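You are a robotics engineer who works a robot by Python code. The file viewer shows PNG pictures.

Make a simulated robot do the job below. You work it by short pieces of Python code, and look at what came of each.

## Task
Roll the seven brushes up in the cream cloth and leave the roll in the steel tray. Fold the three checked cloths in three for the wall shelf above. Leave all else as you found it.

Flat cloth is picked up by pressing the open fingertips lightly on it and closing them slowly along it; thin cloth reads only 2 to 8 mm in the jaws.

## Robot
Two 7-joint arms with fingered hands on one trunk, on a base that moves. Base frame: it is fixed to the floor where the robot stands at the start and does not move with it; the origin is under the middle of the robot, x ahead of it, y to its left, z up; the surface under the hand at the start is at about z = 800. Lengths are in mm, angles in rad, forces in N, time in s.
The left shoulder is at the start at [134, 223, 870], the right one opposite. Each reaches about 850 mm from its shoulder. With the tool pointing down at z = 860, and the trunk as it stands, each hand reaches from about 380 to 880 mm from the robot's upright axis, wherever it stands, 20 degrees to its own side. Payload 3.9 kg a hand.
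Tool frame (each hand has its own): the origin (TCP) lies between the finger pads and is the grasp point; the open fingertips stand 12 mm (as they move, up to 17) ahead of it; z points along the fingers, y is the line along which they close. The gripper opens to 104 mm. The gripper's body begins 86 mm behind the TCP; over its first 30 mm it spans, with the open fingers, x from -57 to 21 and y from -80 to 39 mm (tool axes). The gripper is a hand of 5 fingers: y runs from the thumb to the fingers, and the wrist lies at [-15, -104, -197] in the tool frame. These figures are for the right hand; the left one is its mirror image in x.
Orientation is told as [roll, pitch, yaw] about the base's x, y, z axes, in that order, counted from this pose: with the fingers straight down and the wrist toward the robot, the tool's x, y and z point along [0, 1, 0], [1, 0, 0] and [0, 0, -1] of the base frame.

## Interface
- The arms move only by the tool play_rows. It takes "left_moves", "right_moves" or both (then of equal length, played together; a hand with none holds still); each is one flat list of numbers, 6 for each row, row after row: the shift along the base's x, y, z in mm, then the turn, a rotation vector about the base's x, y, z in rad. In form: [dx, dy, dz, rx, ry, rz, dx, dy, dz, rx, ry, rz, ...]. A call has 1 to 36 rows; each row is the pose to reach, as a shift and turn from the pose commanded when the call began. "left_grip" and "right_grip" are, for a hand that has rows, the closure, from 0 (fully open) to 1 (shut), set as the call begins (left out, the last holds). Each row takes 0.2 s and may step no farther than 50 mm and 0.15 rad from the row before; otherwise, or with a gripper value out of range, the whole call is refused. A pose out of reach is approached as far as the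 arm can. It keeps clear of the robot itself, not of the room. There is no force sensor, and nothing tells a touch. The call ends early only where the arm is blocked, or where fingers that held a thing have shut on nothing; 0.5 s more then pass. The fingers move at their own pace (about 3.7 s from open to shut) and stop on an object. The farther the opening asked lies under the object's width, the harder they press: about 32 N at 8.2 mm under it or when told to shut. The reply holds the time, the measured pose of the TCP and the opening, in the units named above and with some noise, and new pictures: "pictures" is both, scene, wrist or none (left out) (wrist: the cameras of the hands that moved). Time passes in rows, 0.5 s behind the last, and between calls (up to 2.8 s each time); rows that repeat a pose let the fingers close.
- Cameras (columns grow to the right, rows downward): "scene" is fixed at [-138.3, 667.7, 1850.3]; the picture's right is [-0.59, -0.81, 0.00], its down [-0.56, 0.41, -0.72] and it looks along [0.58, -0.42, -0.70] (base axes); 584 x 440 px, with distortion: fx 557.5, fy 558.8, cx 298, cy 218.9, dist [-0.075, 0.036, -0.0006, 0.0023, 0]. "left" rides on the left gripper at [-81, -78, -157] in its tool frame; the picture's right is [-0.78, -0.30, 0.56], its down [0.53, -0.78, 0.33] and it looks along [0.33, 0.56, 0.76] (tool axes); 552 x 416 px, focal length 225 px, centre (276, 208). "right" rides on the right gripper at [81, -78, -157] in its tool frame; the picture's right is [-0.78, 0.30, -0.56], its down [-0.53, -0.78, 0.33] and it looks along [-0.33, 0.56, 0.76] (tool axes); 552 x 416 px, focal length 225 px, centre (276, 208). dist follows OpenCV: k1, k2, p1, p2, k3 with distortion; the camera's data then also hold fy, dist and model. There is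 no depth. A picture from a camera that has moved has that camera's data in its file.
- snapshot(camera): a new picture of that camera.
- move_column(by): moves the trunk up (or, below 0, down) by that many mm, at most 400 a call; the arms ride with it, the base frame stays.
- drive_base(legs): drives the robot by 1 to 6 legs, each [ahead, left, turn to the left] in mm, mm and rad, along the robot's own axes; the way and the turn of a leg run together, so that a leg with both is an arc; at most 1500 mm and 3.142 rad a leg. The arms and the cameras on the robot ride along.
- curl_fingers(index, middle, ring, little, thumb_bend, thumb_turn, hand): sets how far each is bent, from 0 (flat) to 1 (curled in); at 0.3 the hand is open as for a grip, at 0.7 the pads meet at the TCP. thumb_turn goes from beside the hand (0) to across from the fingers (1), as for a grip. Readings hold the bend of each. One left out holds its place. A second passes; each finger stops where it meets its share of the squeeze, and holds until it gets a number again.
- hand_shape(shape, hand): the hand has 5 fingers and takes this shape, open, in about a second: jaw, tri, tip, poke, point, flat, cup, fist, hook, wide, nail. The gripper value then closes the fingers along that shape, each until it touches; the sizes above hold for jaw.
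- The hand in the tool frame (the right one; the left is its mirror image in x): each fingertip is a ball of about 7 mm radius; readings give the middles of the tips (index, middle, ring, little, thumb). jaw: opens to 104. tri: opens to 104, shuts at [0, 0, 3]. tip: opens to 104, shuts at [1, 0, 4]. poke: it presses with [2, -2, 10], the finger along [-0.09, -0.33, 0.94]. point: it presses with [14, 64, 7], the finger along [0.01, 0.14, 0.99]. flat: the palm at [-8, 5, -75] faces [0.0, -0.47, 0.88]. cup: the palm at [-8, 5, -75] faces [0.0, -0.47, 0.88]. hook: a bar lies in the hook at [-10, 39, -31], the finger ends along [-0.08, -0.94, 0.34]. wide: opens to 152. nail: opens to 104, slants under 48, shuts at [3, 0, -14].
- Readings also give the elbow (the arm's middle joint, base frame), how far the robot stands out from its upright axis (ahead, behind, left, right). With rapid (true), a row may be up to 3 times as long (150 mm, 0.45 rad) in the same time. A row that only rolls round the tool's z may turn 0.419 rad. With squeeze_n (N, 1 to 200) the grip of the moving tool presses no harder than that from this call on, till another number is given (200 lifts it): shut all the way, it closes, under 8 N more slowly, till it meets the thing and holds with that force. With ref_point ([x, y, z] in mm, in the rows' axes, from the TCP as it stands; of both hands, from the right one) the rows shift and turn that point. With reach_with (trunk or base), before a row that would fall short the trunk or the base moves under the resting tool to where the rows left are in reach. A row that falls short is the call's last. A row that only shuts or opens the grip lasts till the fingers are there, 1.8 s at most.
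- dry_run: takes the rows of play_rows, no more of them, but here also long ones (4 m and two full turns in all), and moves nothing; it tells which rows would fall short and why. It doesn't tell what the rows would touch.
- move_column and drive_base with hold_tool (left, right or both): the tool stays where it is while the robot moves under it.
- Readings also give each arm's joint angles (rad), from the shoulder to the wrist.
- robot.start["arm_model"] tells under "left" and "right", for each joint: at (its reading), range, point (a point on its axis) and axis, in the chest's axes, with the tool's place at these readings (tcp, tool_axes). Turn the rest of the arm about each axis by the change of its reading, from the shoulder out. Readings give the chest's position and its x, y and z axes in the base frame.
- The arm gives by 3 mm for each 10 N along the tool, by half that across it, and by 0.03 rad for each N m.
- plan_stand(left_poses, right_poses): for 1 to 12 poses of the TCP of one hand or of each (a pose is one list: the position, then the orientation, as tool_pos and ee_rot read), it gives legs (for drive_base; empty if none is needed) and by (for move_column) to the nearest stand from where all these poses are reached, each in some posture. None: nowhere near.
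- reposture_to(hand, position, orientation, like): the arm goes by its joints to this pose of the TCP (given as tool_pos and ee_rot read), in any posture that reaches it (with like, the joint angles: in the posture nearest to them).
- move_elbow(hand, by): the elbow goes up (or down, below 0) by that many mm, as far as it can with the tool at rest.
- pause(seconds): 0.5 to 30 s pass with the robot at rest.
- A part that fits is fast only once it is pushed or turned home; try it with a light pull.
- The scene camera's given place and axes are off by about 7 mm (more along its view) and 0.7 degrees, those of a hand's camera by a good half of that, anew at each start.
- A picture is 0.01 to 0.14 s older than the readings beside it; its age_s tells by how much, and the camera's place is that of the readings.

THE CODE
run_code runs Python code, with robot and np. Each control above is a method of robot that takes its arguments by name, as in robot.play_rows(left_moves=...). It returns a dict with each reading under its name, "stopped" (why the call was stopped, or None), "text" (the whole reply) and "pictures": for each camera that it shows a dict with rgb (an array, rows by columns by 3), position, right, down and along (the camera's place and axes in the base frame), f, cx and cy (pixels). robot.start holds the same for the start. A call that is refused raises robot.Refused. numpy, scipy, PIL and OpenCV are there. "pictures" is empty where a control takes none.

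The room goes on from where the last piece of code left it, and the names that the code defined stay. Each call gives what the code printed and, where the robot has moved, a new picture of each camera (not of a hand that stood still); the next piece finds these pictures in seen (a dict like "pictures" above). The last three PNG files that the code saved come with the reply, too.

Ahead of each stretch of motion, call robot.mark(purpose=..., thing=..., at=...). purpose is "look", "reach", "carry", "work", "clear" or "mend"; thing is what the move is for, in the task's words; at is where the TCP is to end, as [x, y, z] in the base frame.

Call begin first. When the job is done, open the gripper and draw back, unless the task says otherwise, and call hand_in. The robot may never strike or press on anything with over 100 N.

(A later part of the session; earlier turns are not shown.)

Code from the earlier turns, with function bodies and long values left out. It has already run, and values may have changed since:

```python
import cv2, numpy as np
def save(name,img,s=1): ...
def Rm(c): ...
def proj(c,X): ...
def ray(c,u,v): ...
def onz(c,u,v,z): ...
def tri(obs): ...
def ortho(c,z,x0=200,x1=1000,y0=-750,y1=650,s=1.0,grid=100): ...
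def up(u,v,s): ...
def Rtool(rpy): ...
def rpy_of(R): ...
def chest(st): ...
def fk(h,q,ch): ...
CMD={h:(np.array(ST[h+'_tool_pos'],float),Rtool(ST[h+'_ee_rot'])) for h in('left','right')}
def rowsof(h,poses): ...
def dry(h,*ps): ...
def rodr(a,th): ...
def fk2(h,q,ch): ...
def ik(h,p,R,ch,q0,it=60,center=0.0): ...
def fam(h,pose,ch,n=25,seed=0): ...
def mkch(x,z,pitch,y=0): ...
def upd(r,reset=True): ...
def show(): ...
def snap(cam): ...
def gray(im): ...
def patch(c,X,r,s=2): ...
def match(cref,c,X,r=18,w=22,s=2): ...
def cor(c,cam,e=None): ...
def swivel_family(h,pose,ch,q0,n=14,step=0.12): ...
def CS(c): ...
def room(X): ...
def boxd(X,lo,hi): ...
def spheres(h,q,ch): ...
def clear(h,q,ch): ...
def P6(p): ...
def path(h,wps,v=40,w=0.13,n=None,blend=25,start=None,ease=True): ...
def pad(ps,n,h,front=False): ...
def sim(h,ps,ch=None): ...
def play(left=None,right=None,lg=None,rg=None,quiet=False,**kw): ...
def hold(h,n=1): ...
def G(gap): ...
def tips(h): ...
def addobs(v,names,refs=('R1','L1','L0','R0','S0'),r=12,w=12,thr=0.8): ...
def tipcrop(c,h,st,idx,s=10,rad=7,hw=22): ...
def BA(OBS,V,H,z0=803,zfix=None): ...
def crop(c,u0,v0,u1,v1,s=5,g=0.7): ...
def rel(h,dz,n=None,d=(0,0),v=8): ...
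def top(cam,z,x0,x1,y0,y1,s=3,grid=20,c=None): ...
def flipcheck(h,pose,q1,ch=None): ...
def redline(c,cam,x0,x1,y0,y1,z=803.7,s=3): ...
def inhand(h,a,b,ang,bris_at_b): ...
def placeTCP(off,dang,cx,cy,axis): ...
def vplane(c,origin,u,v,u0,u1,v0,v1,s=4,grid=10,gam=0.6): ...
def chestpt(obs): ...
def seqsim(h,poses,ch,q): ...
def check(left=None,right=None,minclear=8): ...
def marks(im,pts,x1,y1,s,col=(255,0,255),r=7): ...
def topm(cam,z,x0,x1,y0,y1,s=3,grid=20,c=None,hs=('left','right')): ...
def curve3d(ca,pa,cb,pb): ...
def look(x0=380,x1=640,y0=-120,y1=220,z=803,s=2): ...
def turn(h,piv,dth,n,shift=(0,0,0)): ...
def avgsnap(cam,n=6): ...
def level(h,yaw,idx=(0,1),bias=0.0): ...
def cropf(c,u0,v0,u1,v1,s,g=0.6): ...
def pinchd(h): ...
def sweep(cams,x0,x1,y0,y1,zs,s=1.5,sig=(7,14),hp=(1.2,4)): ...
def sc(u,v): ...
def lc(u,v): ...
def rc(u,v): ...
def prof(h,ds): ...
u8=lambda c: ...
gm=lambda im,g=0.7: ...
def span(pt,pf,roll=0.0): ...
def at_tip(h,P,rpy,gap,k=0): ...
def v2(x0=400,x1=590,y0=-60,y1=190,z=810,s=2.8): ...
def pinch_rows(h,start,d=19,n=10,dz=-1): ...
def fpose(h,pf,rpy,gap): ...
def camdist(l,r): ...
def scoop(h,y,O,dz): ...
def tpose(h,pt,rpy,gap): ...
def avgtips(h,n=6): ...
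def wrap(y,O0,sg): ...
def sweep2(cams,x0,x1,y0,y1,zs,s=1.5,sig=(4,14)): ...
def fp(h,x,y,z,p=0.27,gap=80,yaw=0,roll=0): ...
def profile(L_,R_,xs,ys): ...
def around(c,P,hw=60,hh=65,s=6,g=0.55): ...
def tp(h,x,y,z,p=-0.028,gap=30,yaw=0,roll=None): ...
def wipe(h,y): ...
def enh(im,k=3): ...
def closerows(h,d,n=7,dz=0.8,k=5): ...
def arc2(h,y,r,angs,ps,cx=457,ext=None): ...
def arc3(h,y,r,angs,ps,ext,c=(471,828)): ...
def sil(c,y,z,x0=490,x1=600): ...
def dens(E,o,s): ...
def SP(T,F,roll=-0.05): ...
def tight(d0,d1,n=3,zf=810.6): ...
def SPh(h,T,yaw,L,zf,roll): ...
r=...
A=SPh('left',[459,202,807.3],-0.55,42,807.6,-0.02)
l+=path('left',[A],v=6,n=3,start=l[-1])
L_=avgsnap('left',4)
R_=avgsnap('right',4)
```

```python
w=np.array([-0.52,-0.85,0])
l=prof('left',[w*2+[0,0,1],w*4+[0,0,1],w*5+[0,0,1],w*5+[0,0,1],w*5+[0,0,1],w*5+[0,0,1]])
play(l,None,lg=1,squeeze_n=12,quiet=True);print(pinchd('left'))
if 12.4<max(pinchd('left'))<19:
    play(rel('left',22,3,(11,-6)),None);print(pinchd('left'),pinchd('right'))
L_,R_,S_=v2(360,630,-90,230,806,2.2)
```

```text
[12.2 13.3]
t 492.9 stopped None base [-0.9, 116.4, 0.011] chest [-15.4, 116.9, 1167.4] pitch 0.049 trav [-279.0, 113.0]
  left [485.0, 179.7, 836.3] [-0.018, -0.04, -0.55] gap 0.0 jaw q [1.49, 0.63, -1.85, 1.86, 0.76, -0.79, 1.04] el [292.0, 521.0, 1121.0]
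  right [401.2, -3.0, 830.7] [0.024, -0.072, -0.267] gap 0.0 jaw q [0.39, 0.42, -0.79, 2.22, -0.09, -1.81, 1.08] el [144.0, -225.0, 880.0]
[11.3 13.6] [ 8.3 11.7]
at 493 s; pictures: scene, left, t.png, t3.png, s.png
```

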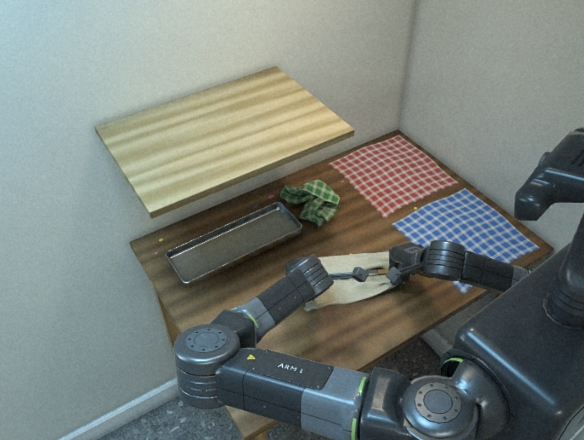

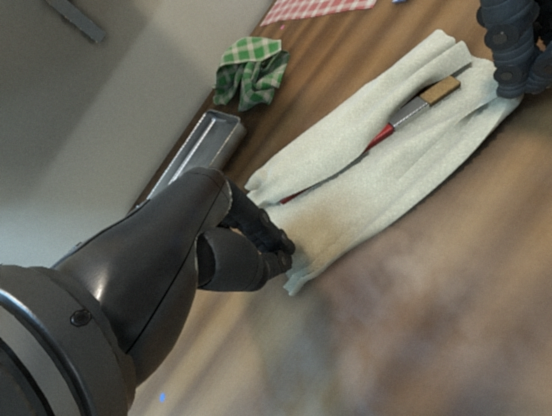

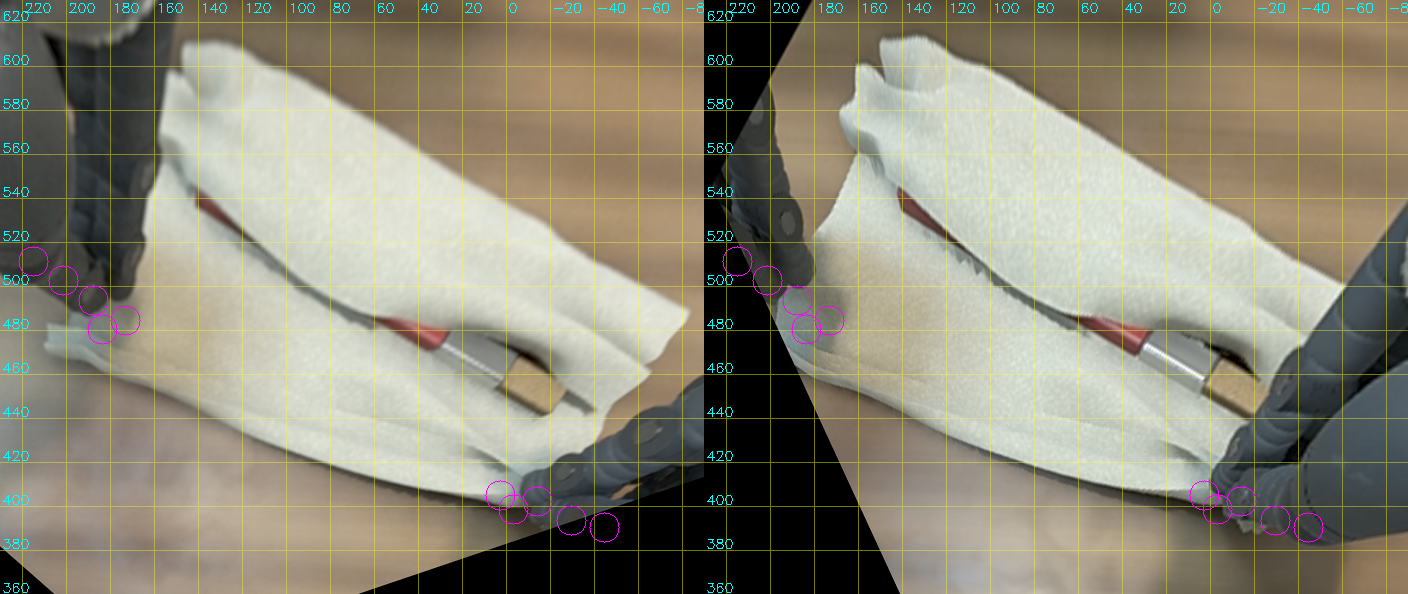

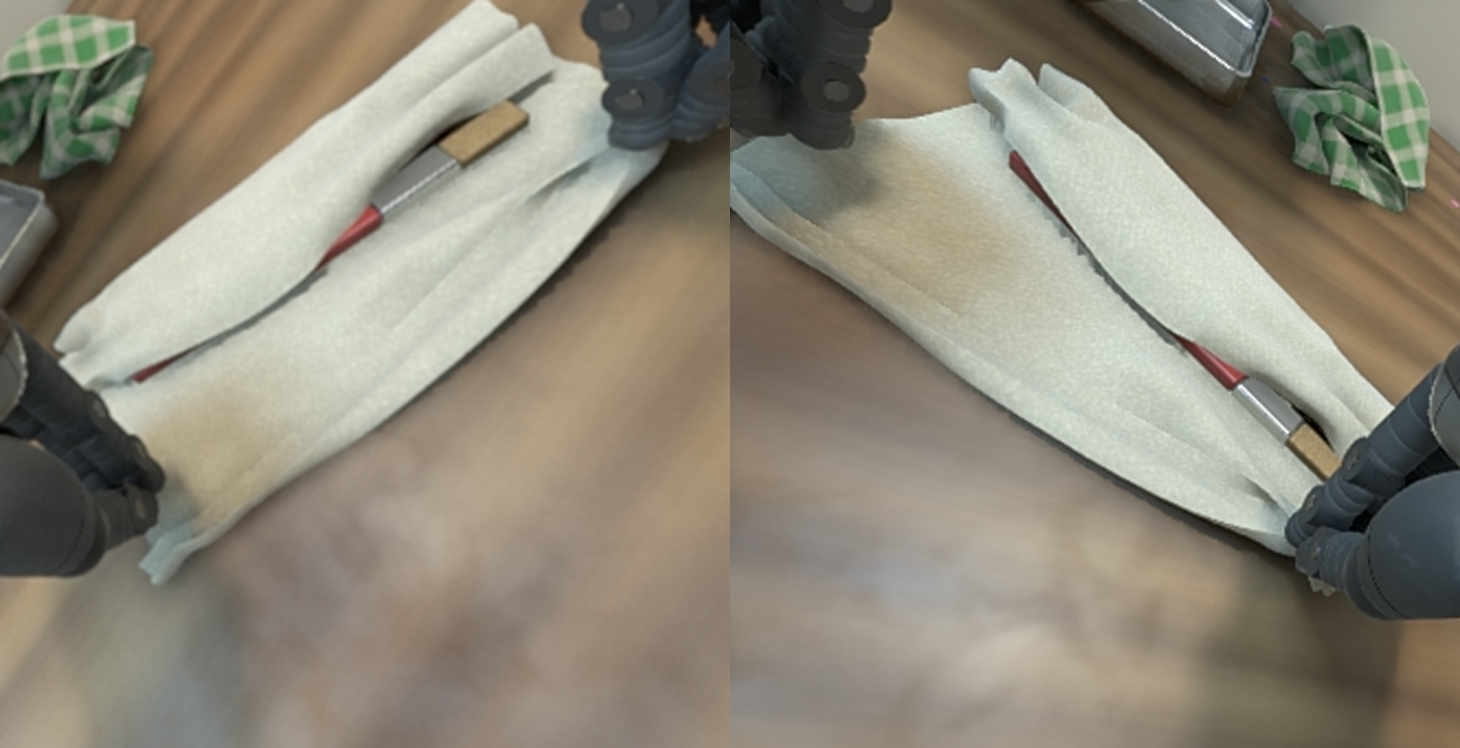

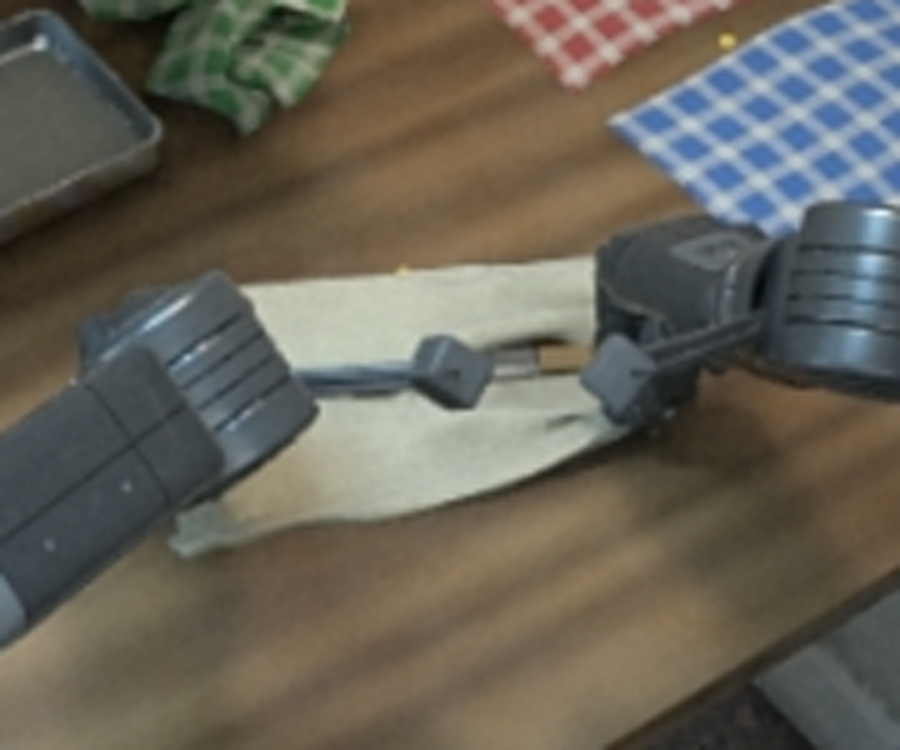

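```python
r=path('right',[[412,-9,842,0.03,-0.05,-0.3],[426,-17,851,0.04,-0.03,-0.33]],v=9,n=5)
l=path('left',[[478,165,846,-0.08,-0.02,-0.5]],v=9,n=5)
play(l,r,lg=G(32));print(pinchd('right'))
L_,R_,S_=v2(360,630,-90,230,806,2.2)
```

```text
t 496.9 stopped None base [-0.9, 116.4, 0.011] chest [-15.4, 116.8, 1168.4] pitch 0.048 trav [-279.0, 113.0]
  left [478.0, 164.6, 846.0] [-0.082, -0.019, -0.503] gap 31.4 jaw q [1.5, 0.61, -1.83, 1.86, 0.82, -0.81, 1.1] el [296.0, 515.0, 1125.0]
  right [425.2, -17.2, 851.7] [0.037, -0.033, -0.328] gap 0.0 jaw q [0.46, 0.39, -0.7, 2.18, -0.0, -1.86, 1.06] el [165.0, -218.0, 888.0]
[ 8.3 11.7]
at 497 s; pictures: scene, right, left, t.png, t3.png, s.png
```

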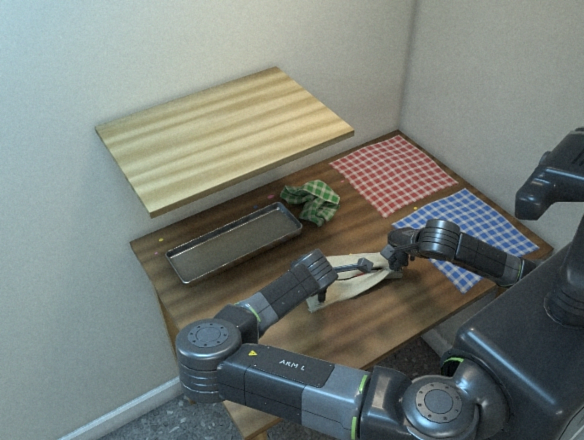

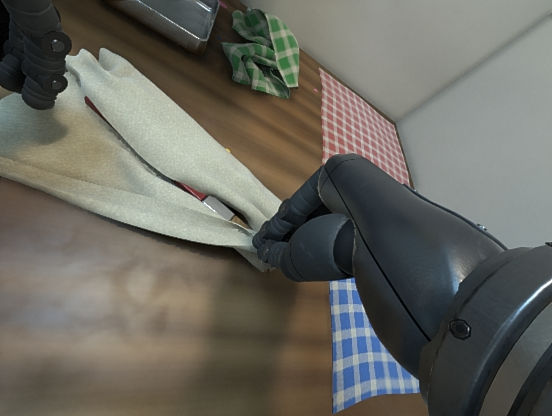

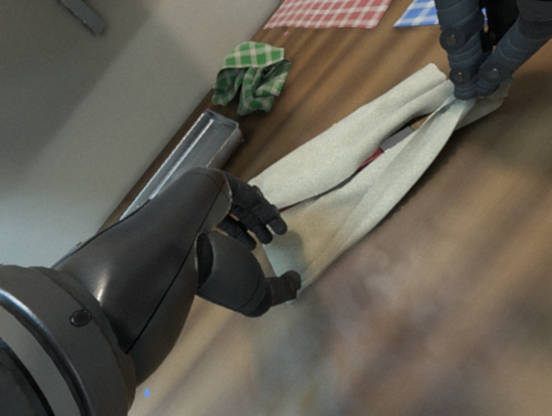

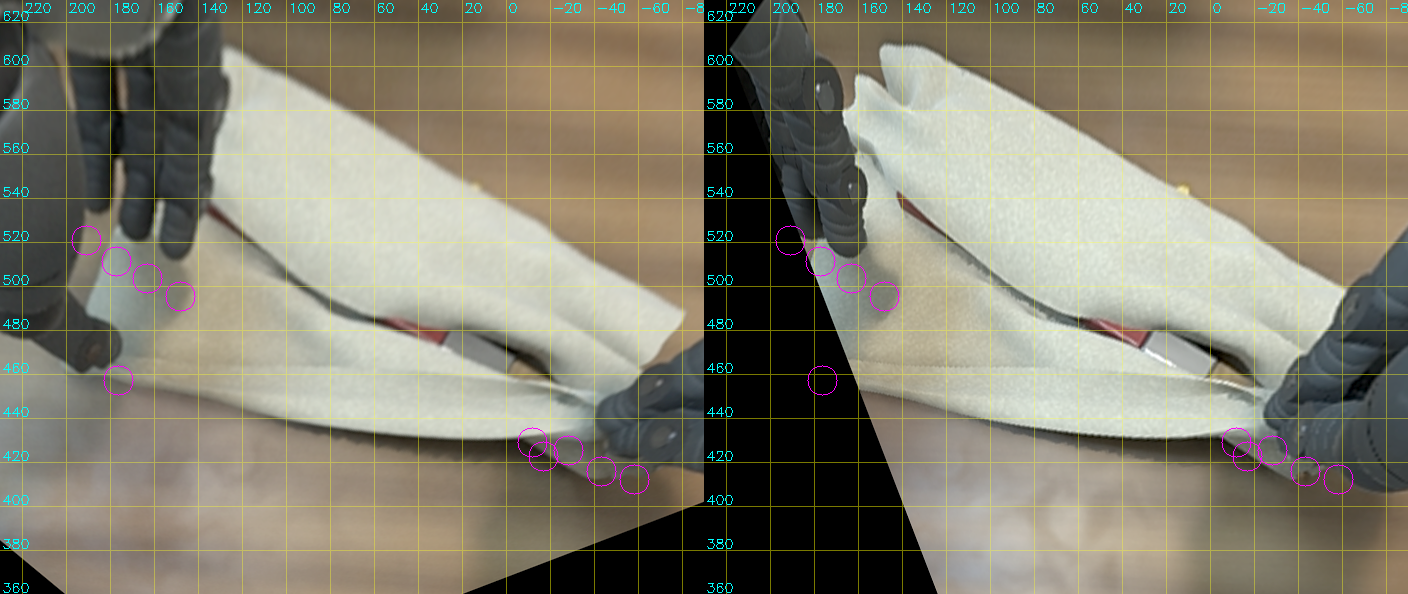

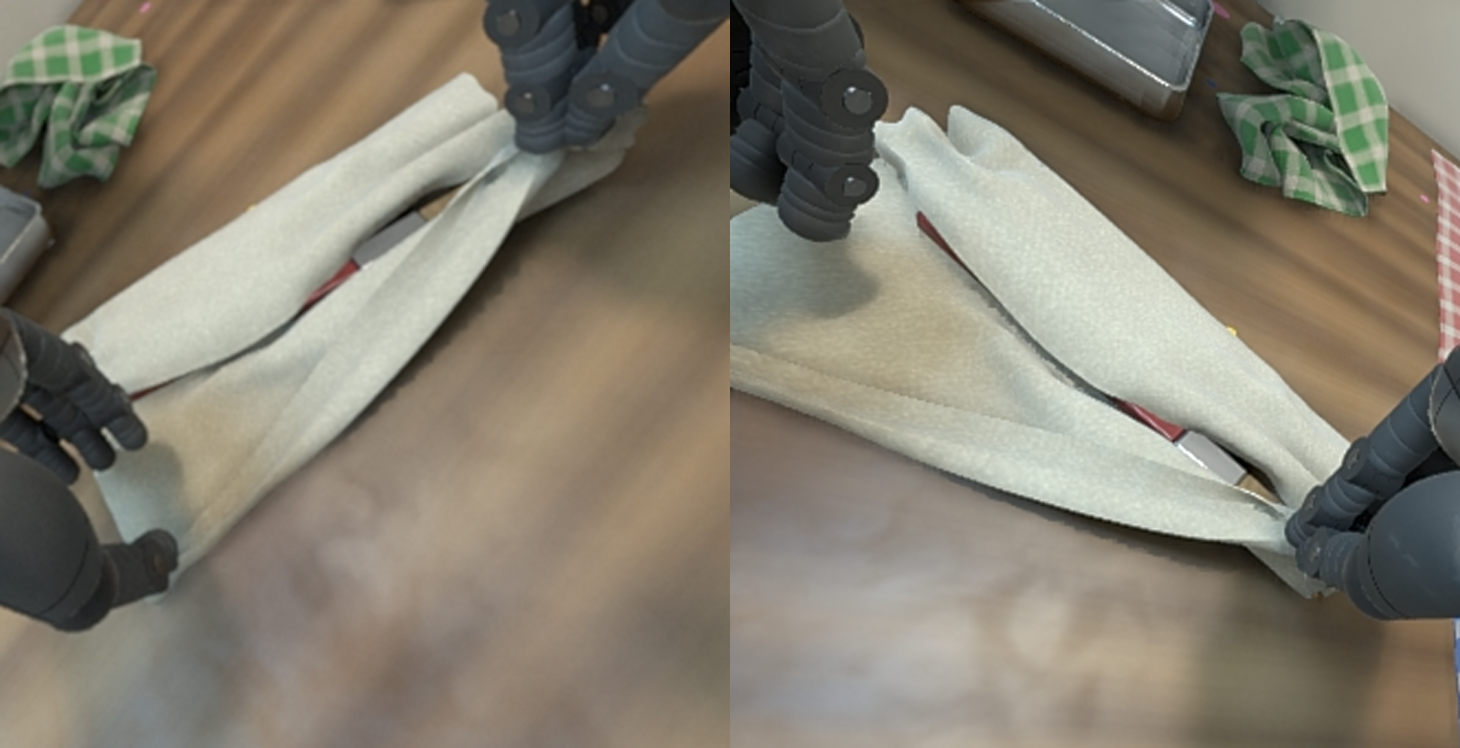

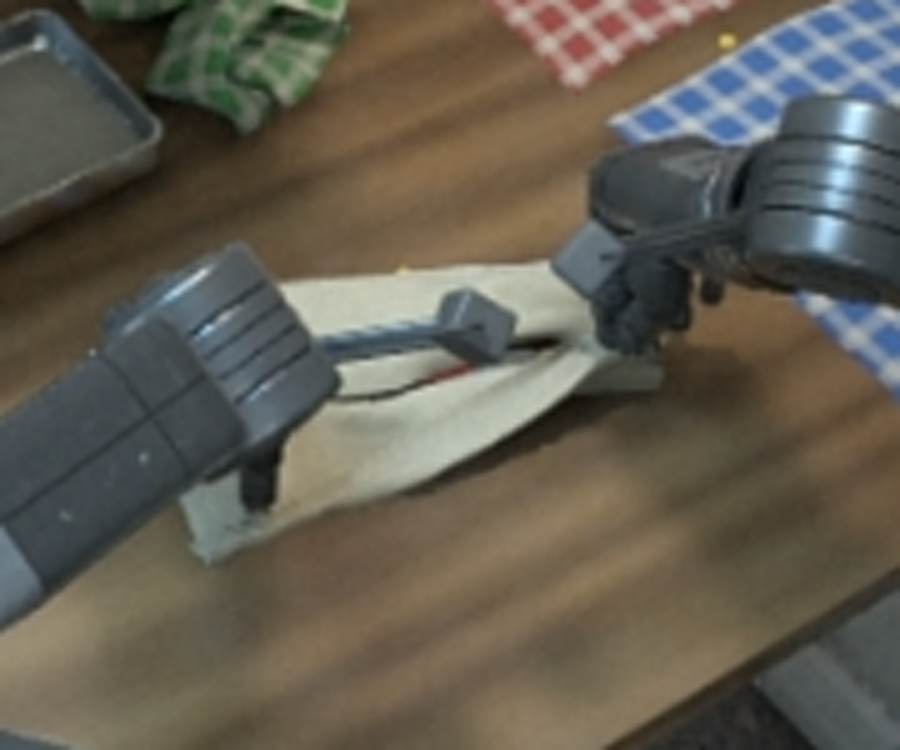

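```python
robot.mark(purpose='mend',thing='cream cloth (regrip the outer flap on the left)',at=[486,166,812])
A=SPh('left',[446,187,806.3],-0.5,52,806.8,-0.02);print(A[0],rpy_of(A[1]))
l=path('left',[(A[0]+[0,0,12],A[1]),A],v=[14,6],n=5)
play(l,None,lg=G(38),quiet=True);print(tips('left').round(1))
L_=avgsnap('left',4)
save('a.png',enh(around(L_,A[0],50,55,7,0.8),1.5))
```

```text
[468.75069627 173.84416073 812.04744497] [-0.02       -0.03460157 -0.5       ]
[[487.9 156.3 810. ]
 [496.9 170.8 809.8]
 [505.2 185.5 812.9]
 [513.5 197.3 824.9]
 [444.6 186.5 809.4]]
crop 227 195 7
at 498 s; pictures: scene, left, a.png
```

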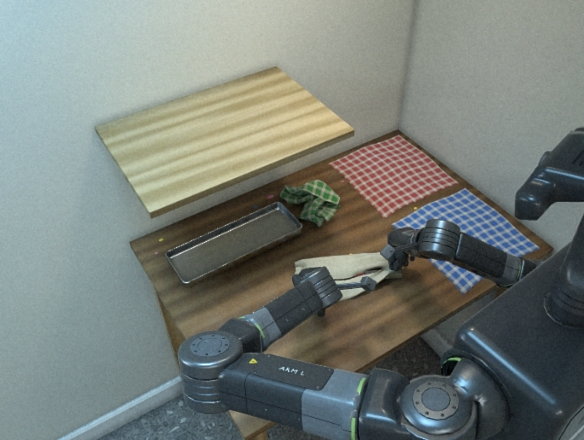

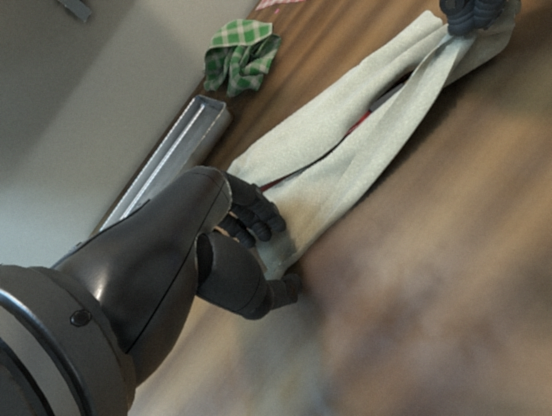

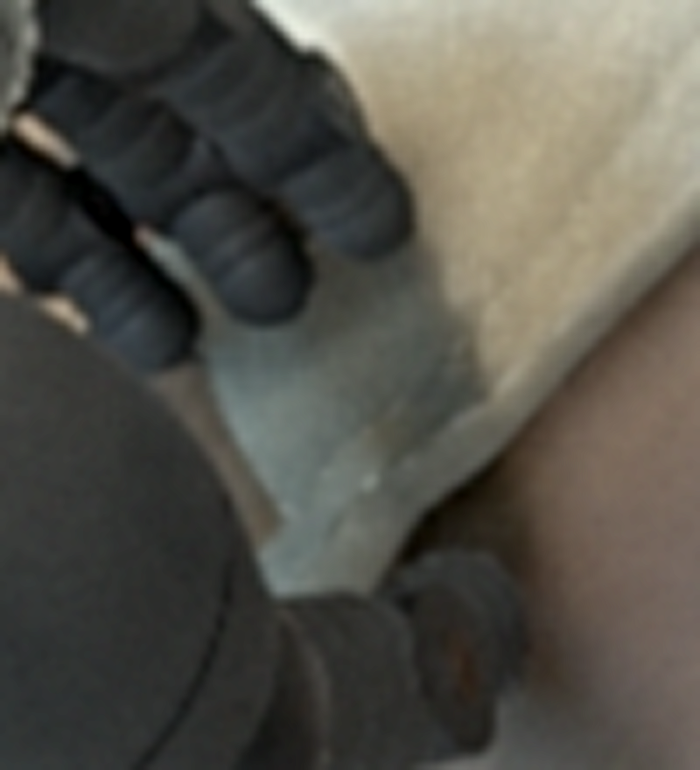

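```python
l=closerows('left',17,9,dz=0.3,k=7)
play(l,None,lg=1,squeeze_n=13,quiet=True);print(pinchd('left'))
if 12.4<max(pinchd('left'))<19:
    play(rel('left',24,3,(9,-7)),None);print(pinchd('left'),pinchd('right'))
L_,R_,S_=v2(360,630,-90,230,806,2.2)
```

```text
[13.1 13.4]
t 501.5 stopped None base [-0.9, 116.4, 0.011] chest [-15.3, 116.7, 1168.3] pitch 0.048 trav [-279.0, 113.0]
  left [492.5, 158.3, 836.8] [-0.024, -0.037, -0.504] gap 0.0 jaw q [1.48, 0.56, -1.84, 1.81, 0.75, -0.84, 1.11] el [304.0, 501.0, 1119.0]
  right [425.7, -17.2, 851.5] [0.037, -0.033, -0.326] gap 0.0 jaw q [0.46, 0.39, -0.7, 2.18, -0.0, -1.86, 1.06] el [165.0, -218.0, 888.0]
[14.3 13.5] [ 8.3 11.7]
at 501 s; pictures: scene, left, t.png, t3.png, s.png
```

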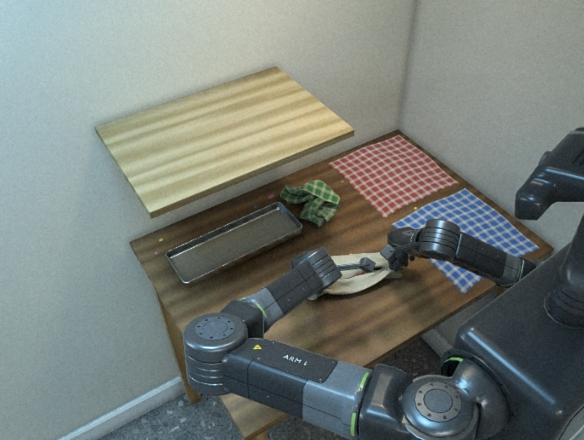

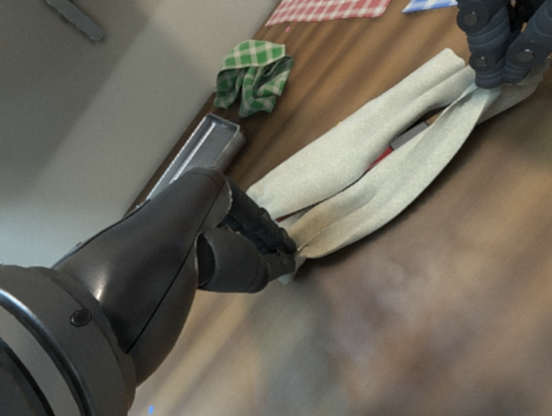

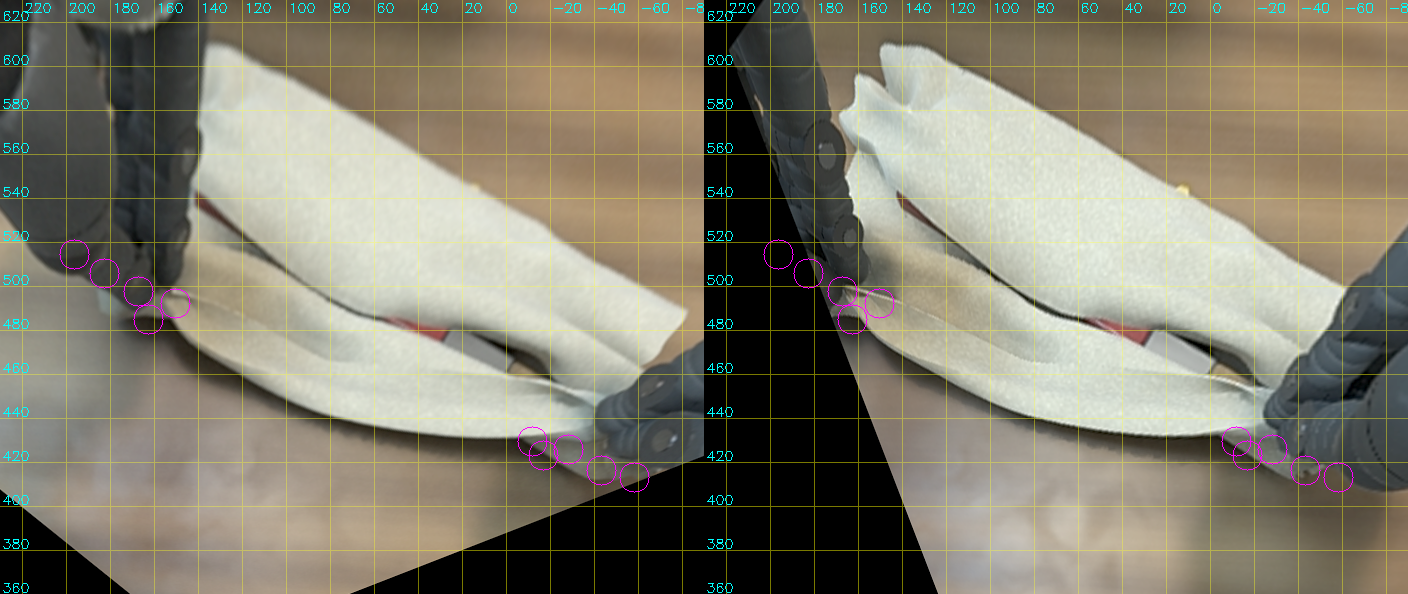

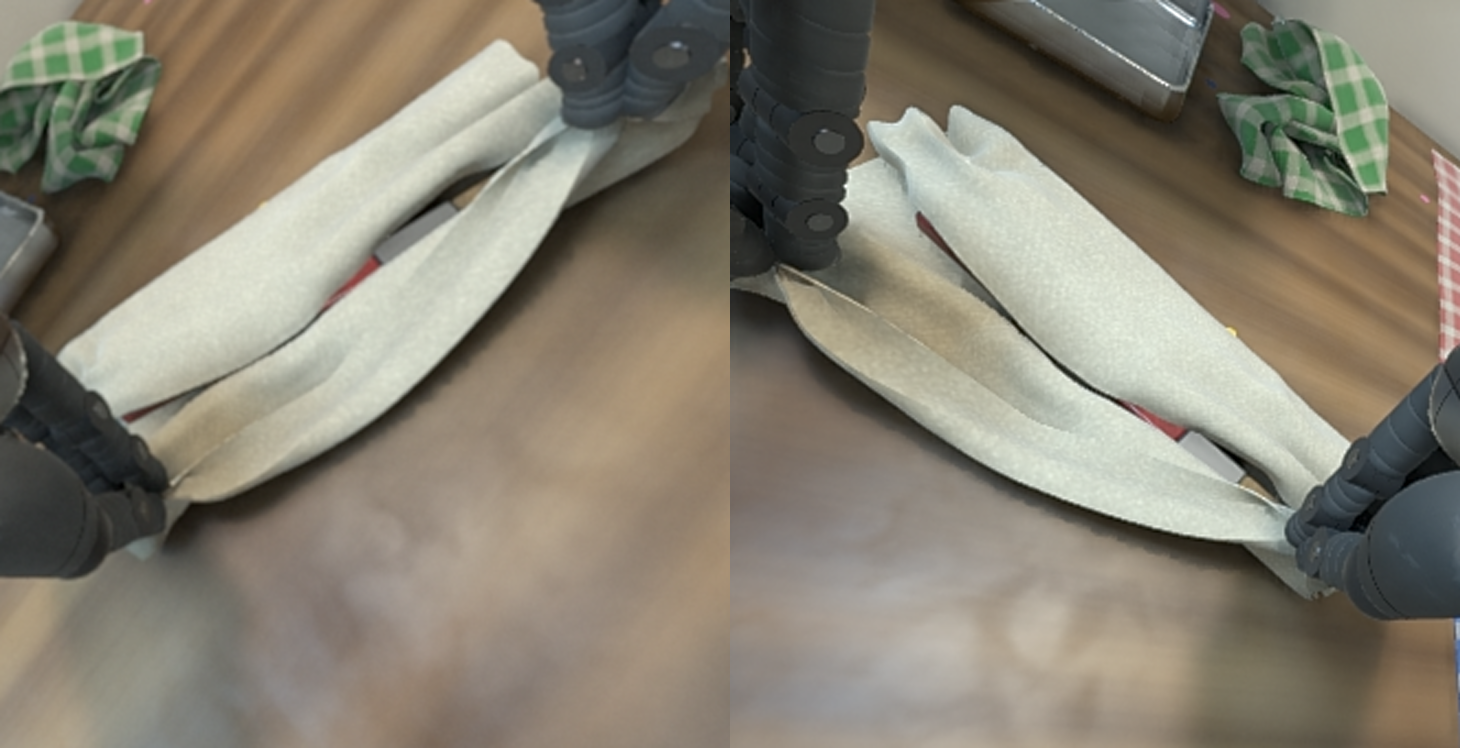

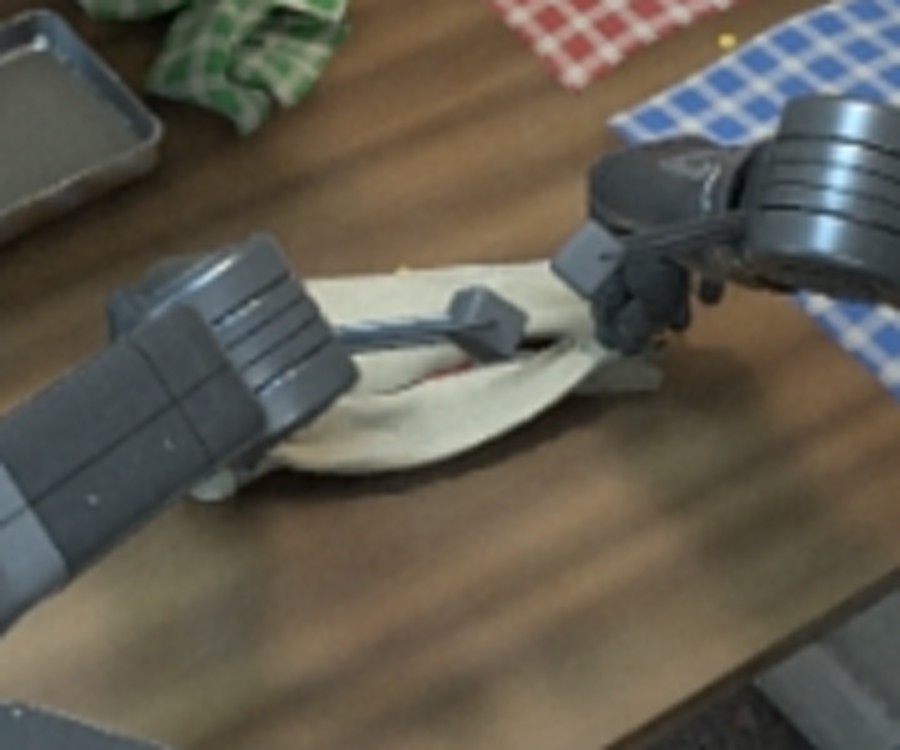

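```python
robot.mark(purpose='work',thing='cream cloth (wrap the outer flap over the bundle)',at=[590,116,830])
l=path('left',[[515,152,858,-0.05,-0.03,-0.5],[535,146,872,-0.06,-0.03,-0.5],[545,141,885,-0.06,-0.03,-0.5]],v=[10,8,5],n=9)
r=path('right',[[433,-23,854,0.05,-0.02,-0.35],[441,-27,860,0.06,0,-0.37],[448,-30,873,0.06,0,-0.38]],v=[3.2,3.2,5],n=9)
print(camdist(l,r))
if check(l,r):
    play(l,r);print(pinchd('left'),pinchd('right'))
    L_,R_,S_=v2(400,640,-90,230,810,2.2)
```

```text
54.01014347775448
left 9 {'clear': (76, 'table', 'knuck'), 'err': np.float64(0.4), 'margin': np.float64(0.72), 'q': [1.59, 0.47, -1.8, 1.62, 1.05, -0.79, 0.91], 'el': [319.0, 475.0, 1151.0]}
right 9 {'clear': (47, 'table', 'elbow'), 'err': np.float64(0.1), 'margin': np.float64(0.09), 'q': [0.54, 0.37, -0.61, 2.13, 0.08, -1.92, 1.04], 'el': [188.0, -213.0, 897.0]}
['every row is in reach']
t 503.6 stopped None base [-0.9, 116.4, 0.011] chest [-14.6, 116.5, 1167.1] pitch 0.049 trav [-279.0, 113.0]
  left [544.7, 140.9, 885.1] [-0.056, -0.028, -0.504] gap 0.0 jaw q [1.6, 0.47, -1.81, 1.62, 1.04, -0.79, 0.92] el [320.0, 475.0, 1150.0]
  right [447.8, -30.2, 873.7] [0.061, -0.002, -0.38] gap 0.0 jaw q [0.53, 0.38, -0.61, 2.14, 0.07, -1.91, 1.03] el [185.0, -213.0, 895.0]
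[14.3 13.5] [ 9.2 10.6]
at 504 s; pictures: scene, right, left, t.png, t3.png, s.png
```

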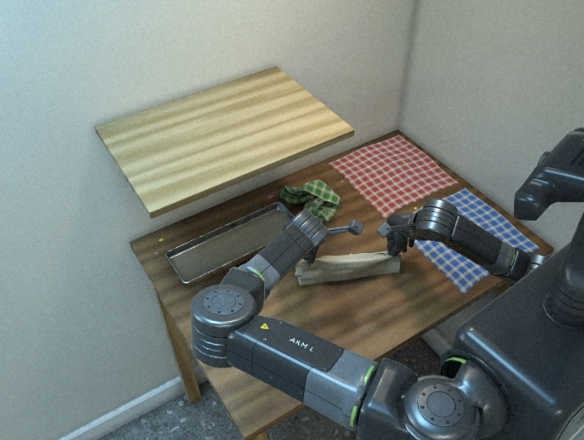

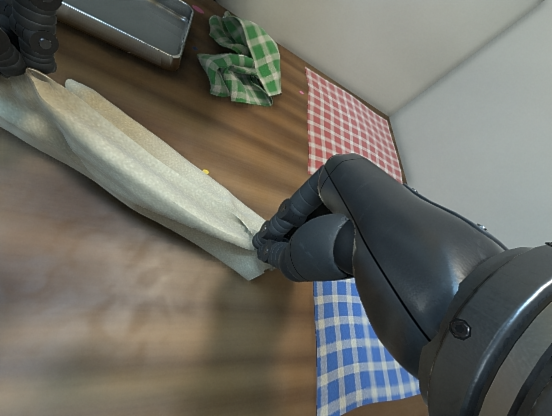

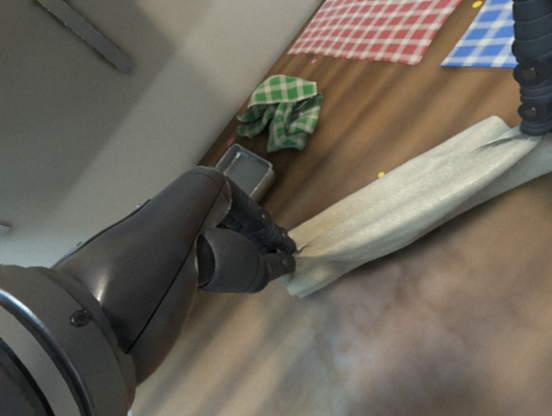

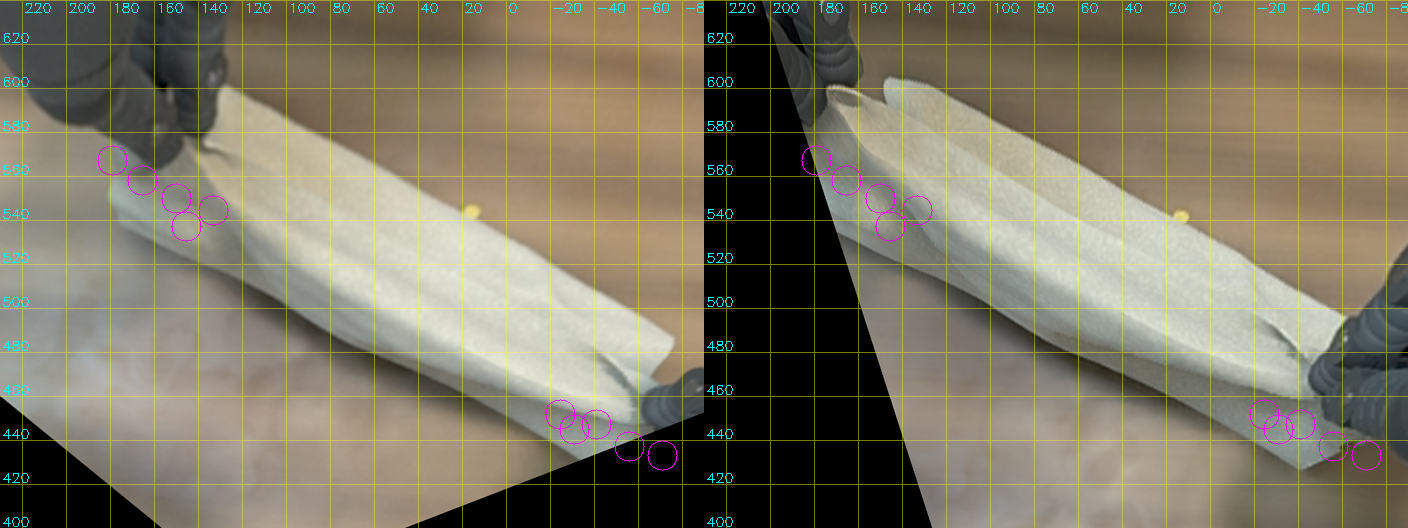

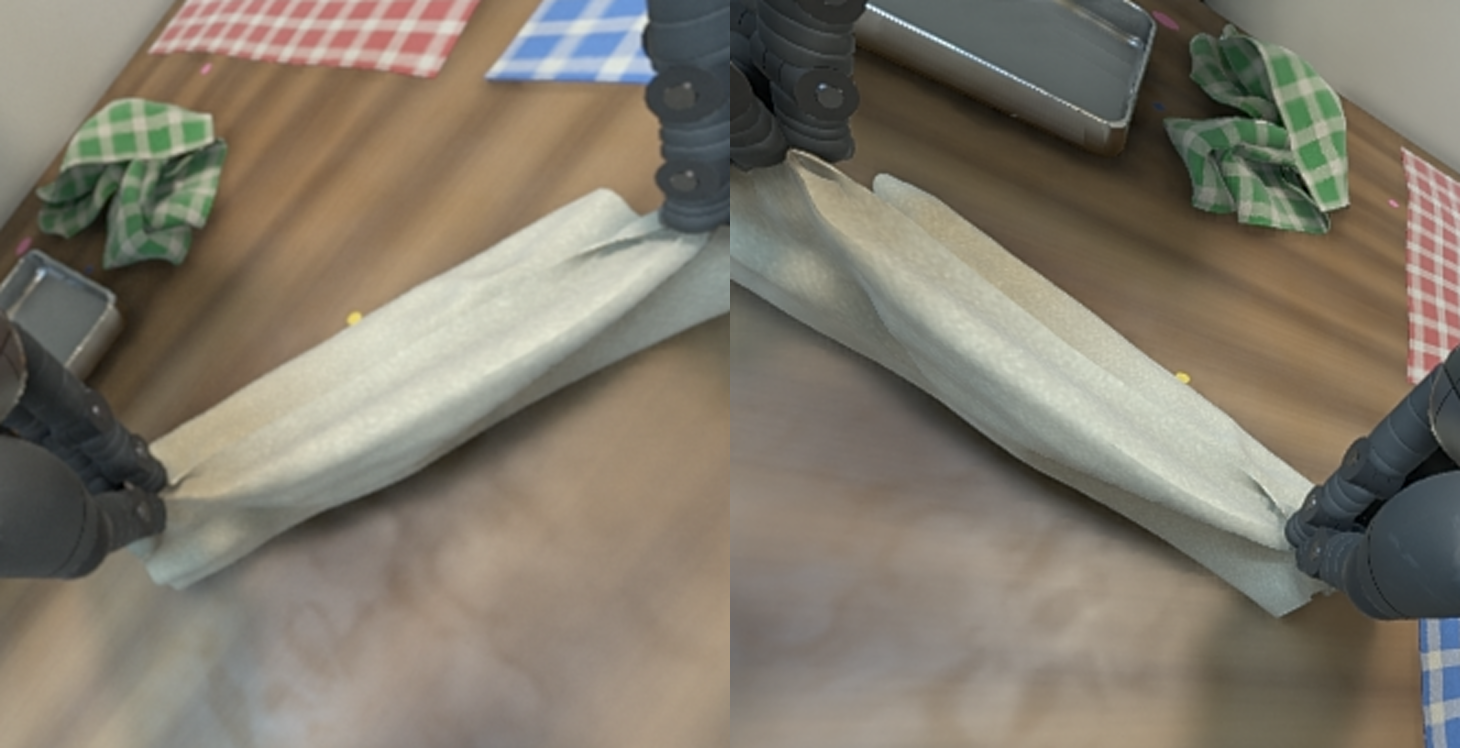

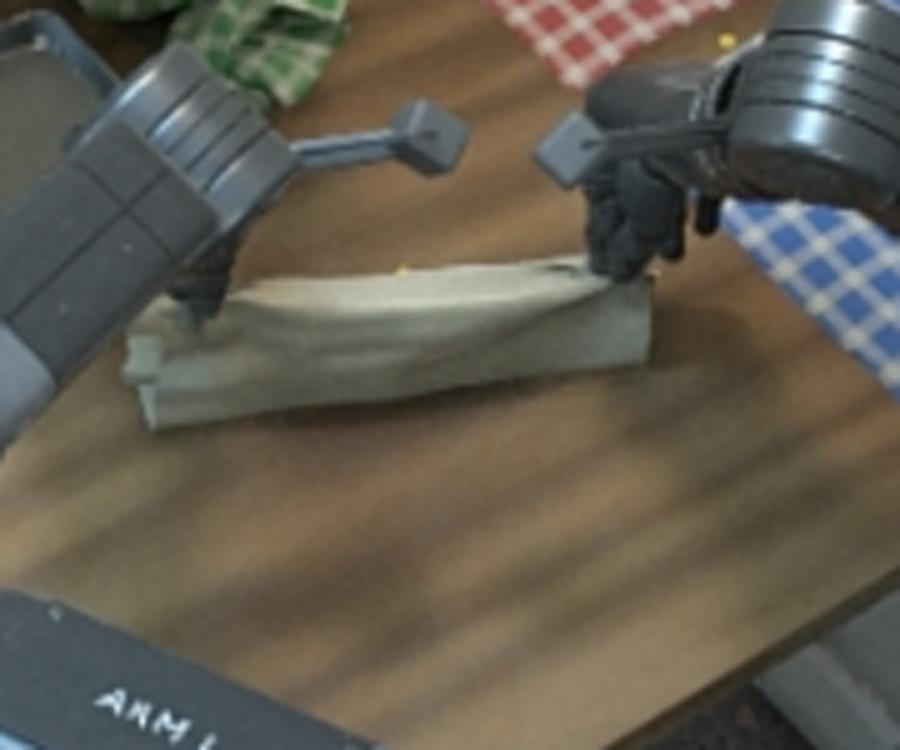

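```python
l=path('left',[[551,137,903,-0.06,-0.05,-0.5],[556,134,921,-0.06,-0.06,-0.5]],v=6,n=7)
r=path('right',[[452,-32,886,0.06,0,-0.38],[457,-35,900,0.06,0,-0.38]],v=6,n=7)
print(camdist(l,r))
if check(l,r):
    play(l,r);print(pinchd('left'),pinchd('right'))
    L_,R_,S_=v2(400,640,-90,230,810,2.2)
```

```text
64.19235392062498
left 7 {'clear': (62, 'shelf', 'wrist'), 'err': np.float64(0.1), 'margin': np.float64(0.76), 'q': [1.65, 0.47, -1.78, 1.61, 1.11, -0.81, 0.88], 'el': [321.0, 472.0, 1168.0]}
right 7 {'clear': (45, 'table', 'elbow'), 'err': np.float64(0.1), 'margin': np.float64(0.03), 'q': [0.61, 0.36, -0.58, 2.13, 0.12, -1.98, 1.0], 'el': [207.0, -210.0, 907.0]}
['every row is in reach']
t 505.7 stopped None base [-0.9, 116.4, 0.011] chest [-14.5, 116.6, 1167.1] pitch 0.05 trav [-279.0, 113.0]
  left [555.9, 133.2, 920.9] [-0.061, -0.059, -0.504] gap 0.0 jaw q [1.64, 0.47, -1.77, 1.61, 1.09, -0.82, 0.88] el [321.0, 473.0, 1164.0]
  right [456.9, -35.1, 900.9] [0.061, -0.002, -0.38] gap 0.0 jaw q [0.6, 0.36, -0.57, 2.13, 0.11, -1.97, 1.0] el [203.0, -210.0, 906.0]
[14.3 13.5] [ 9.2 10.6]
at 506 s; pictures: scene, right, left, t.png, t3.png, s.png
```

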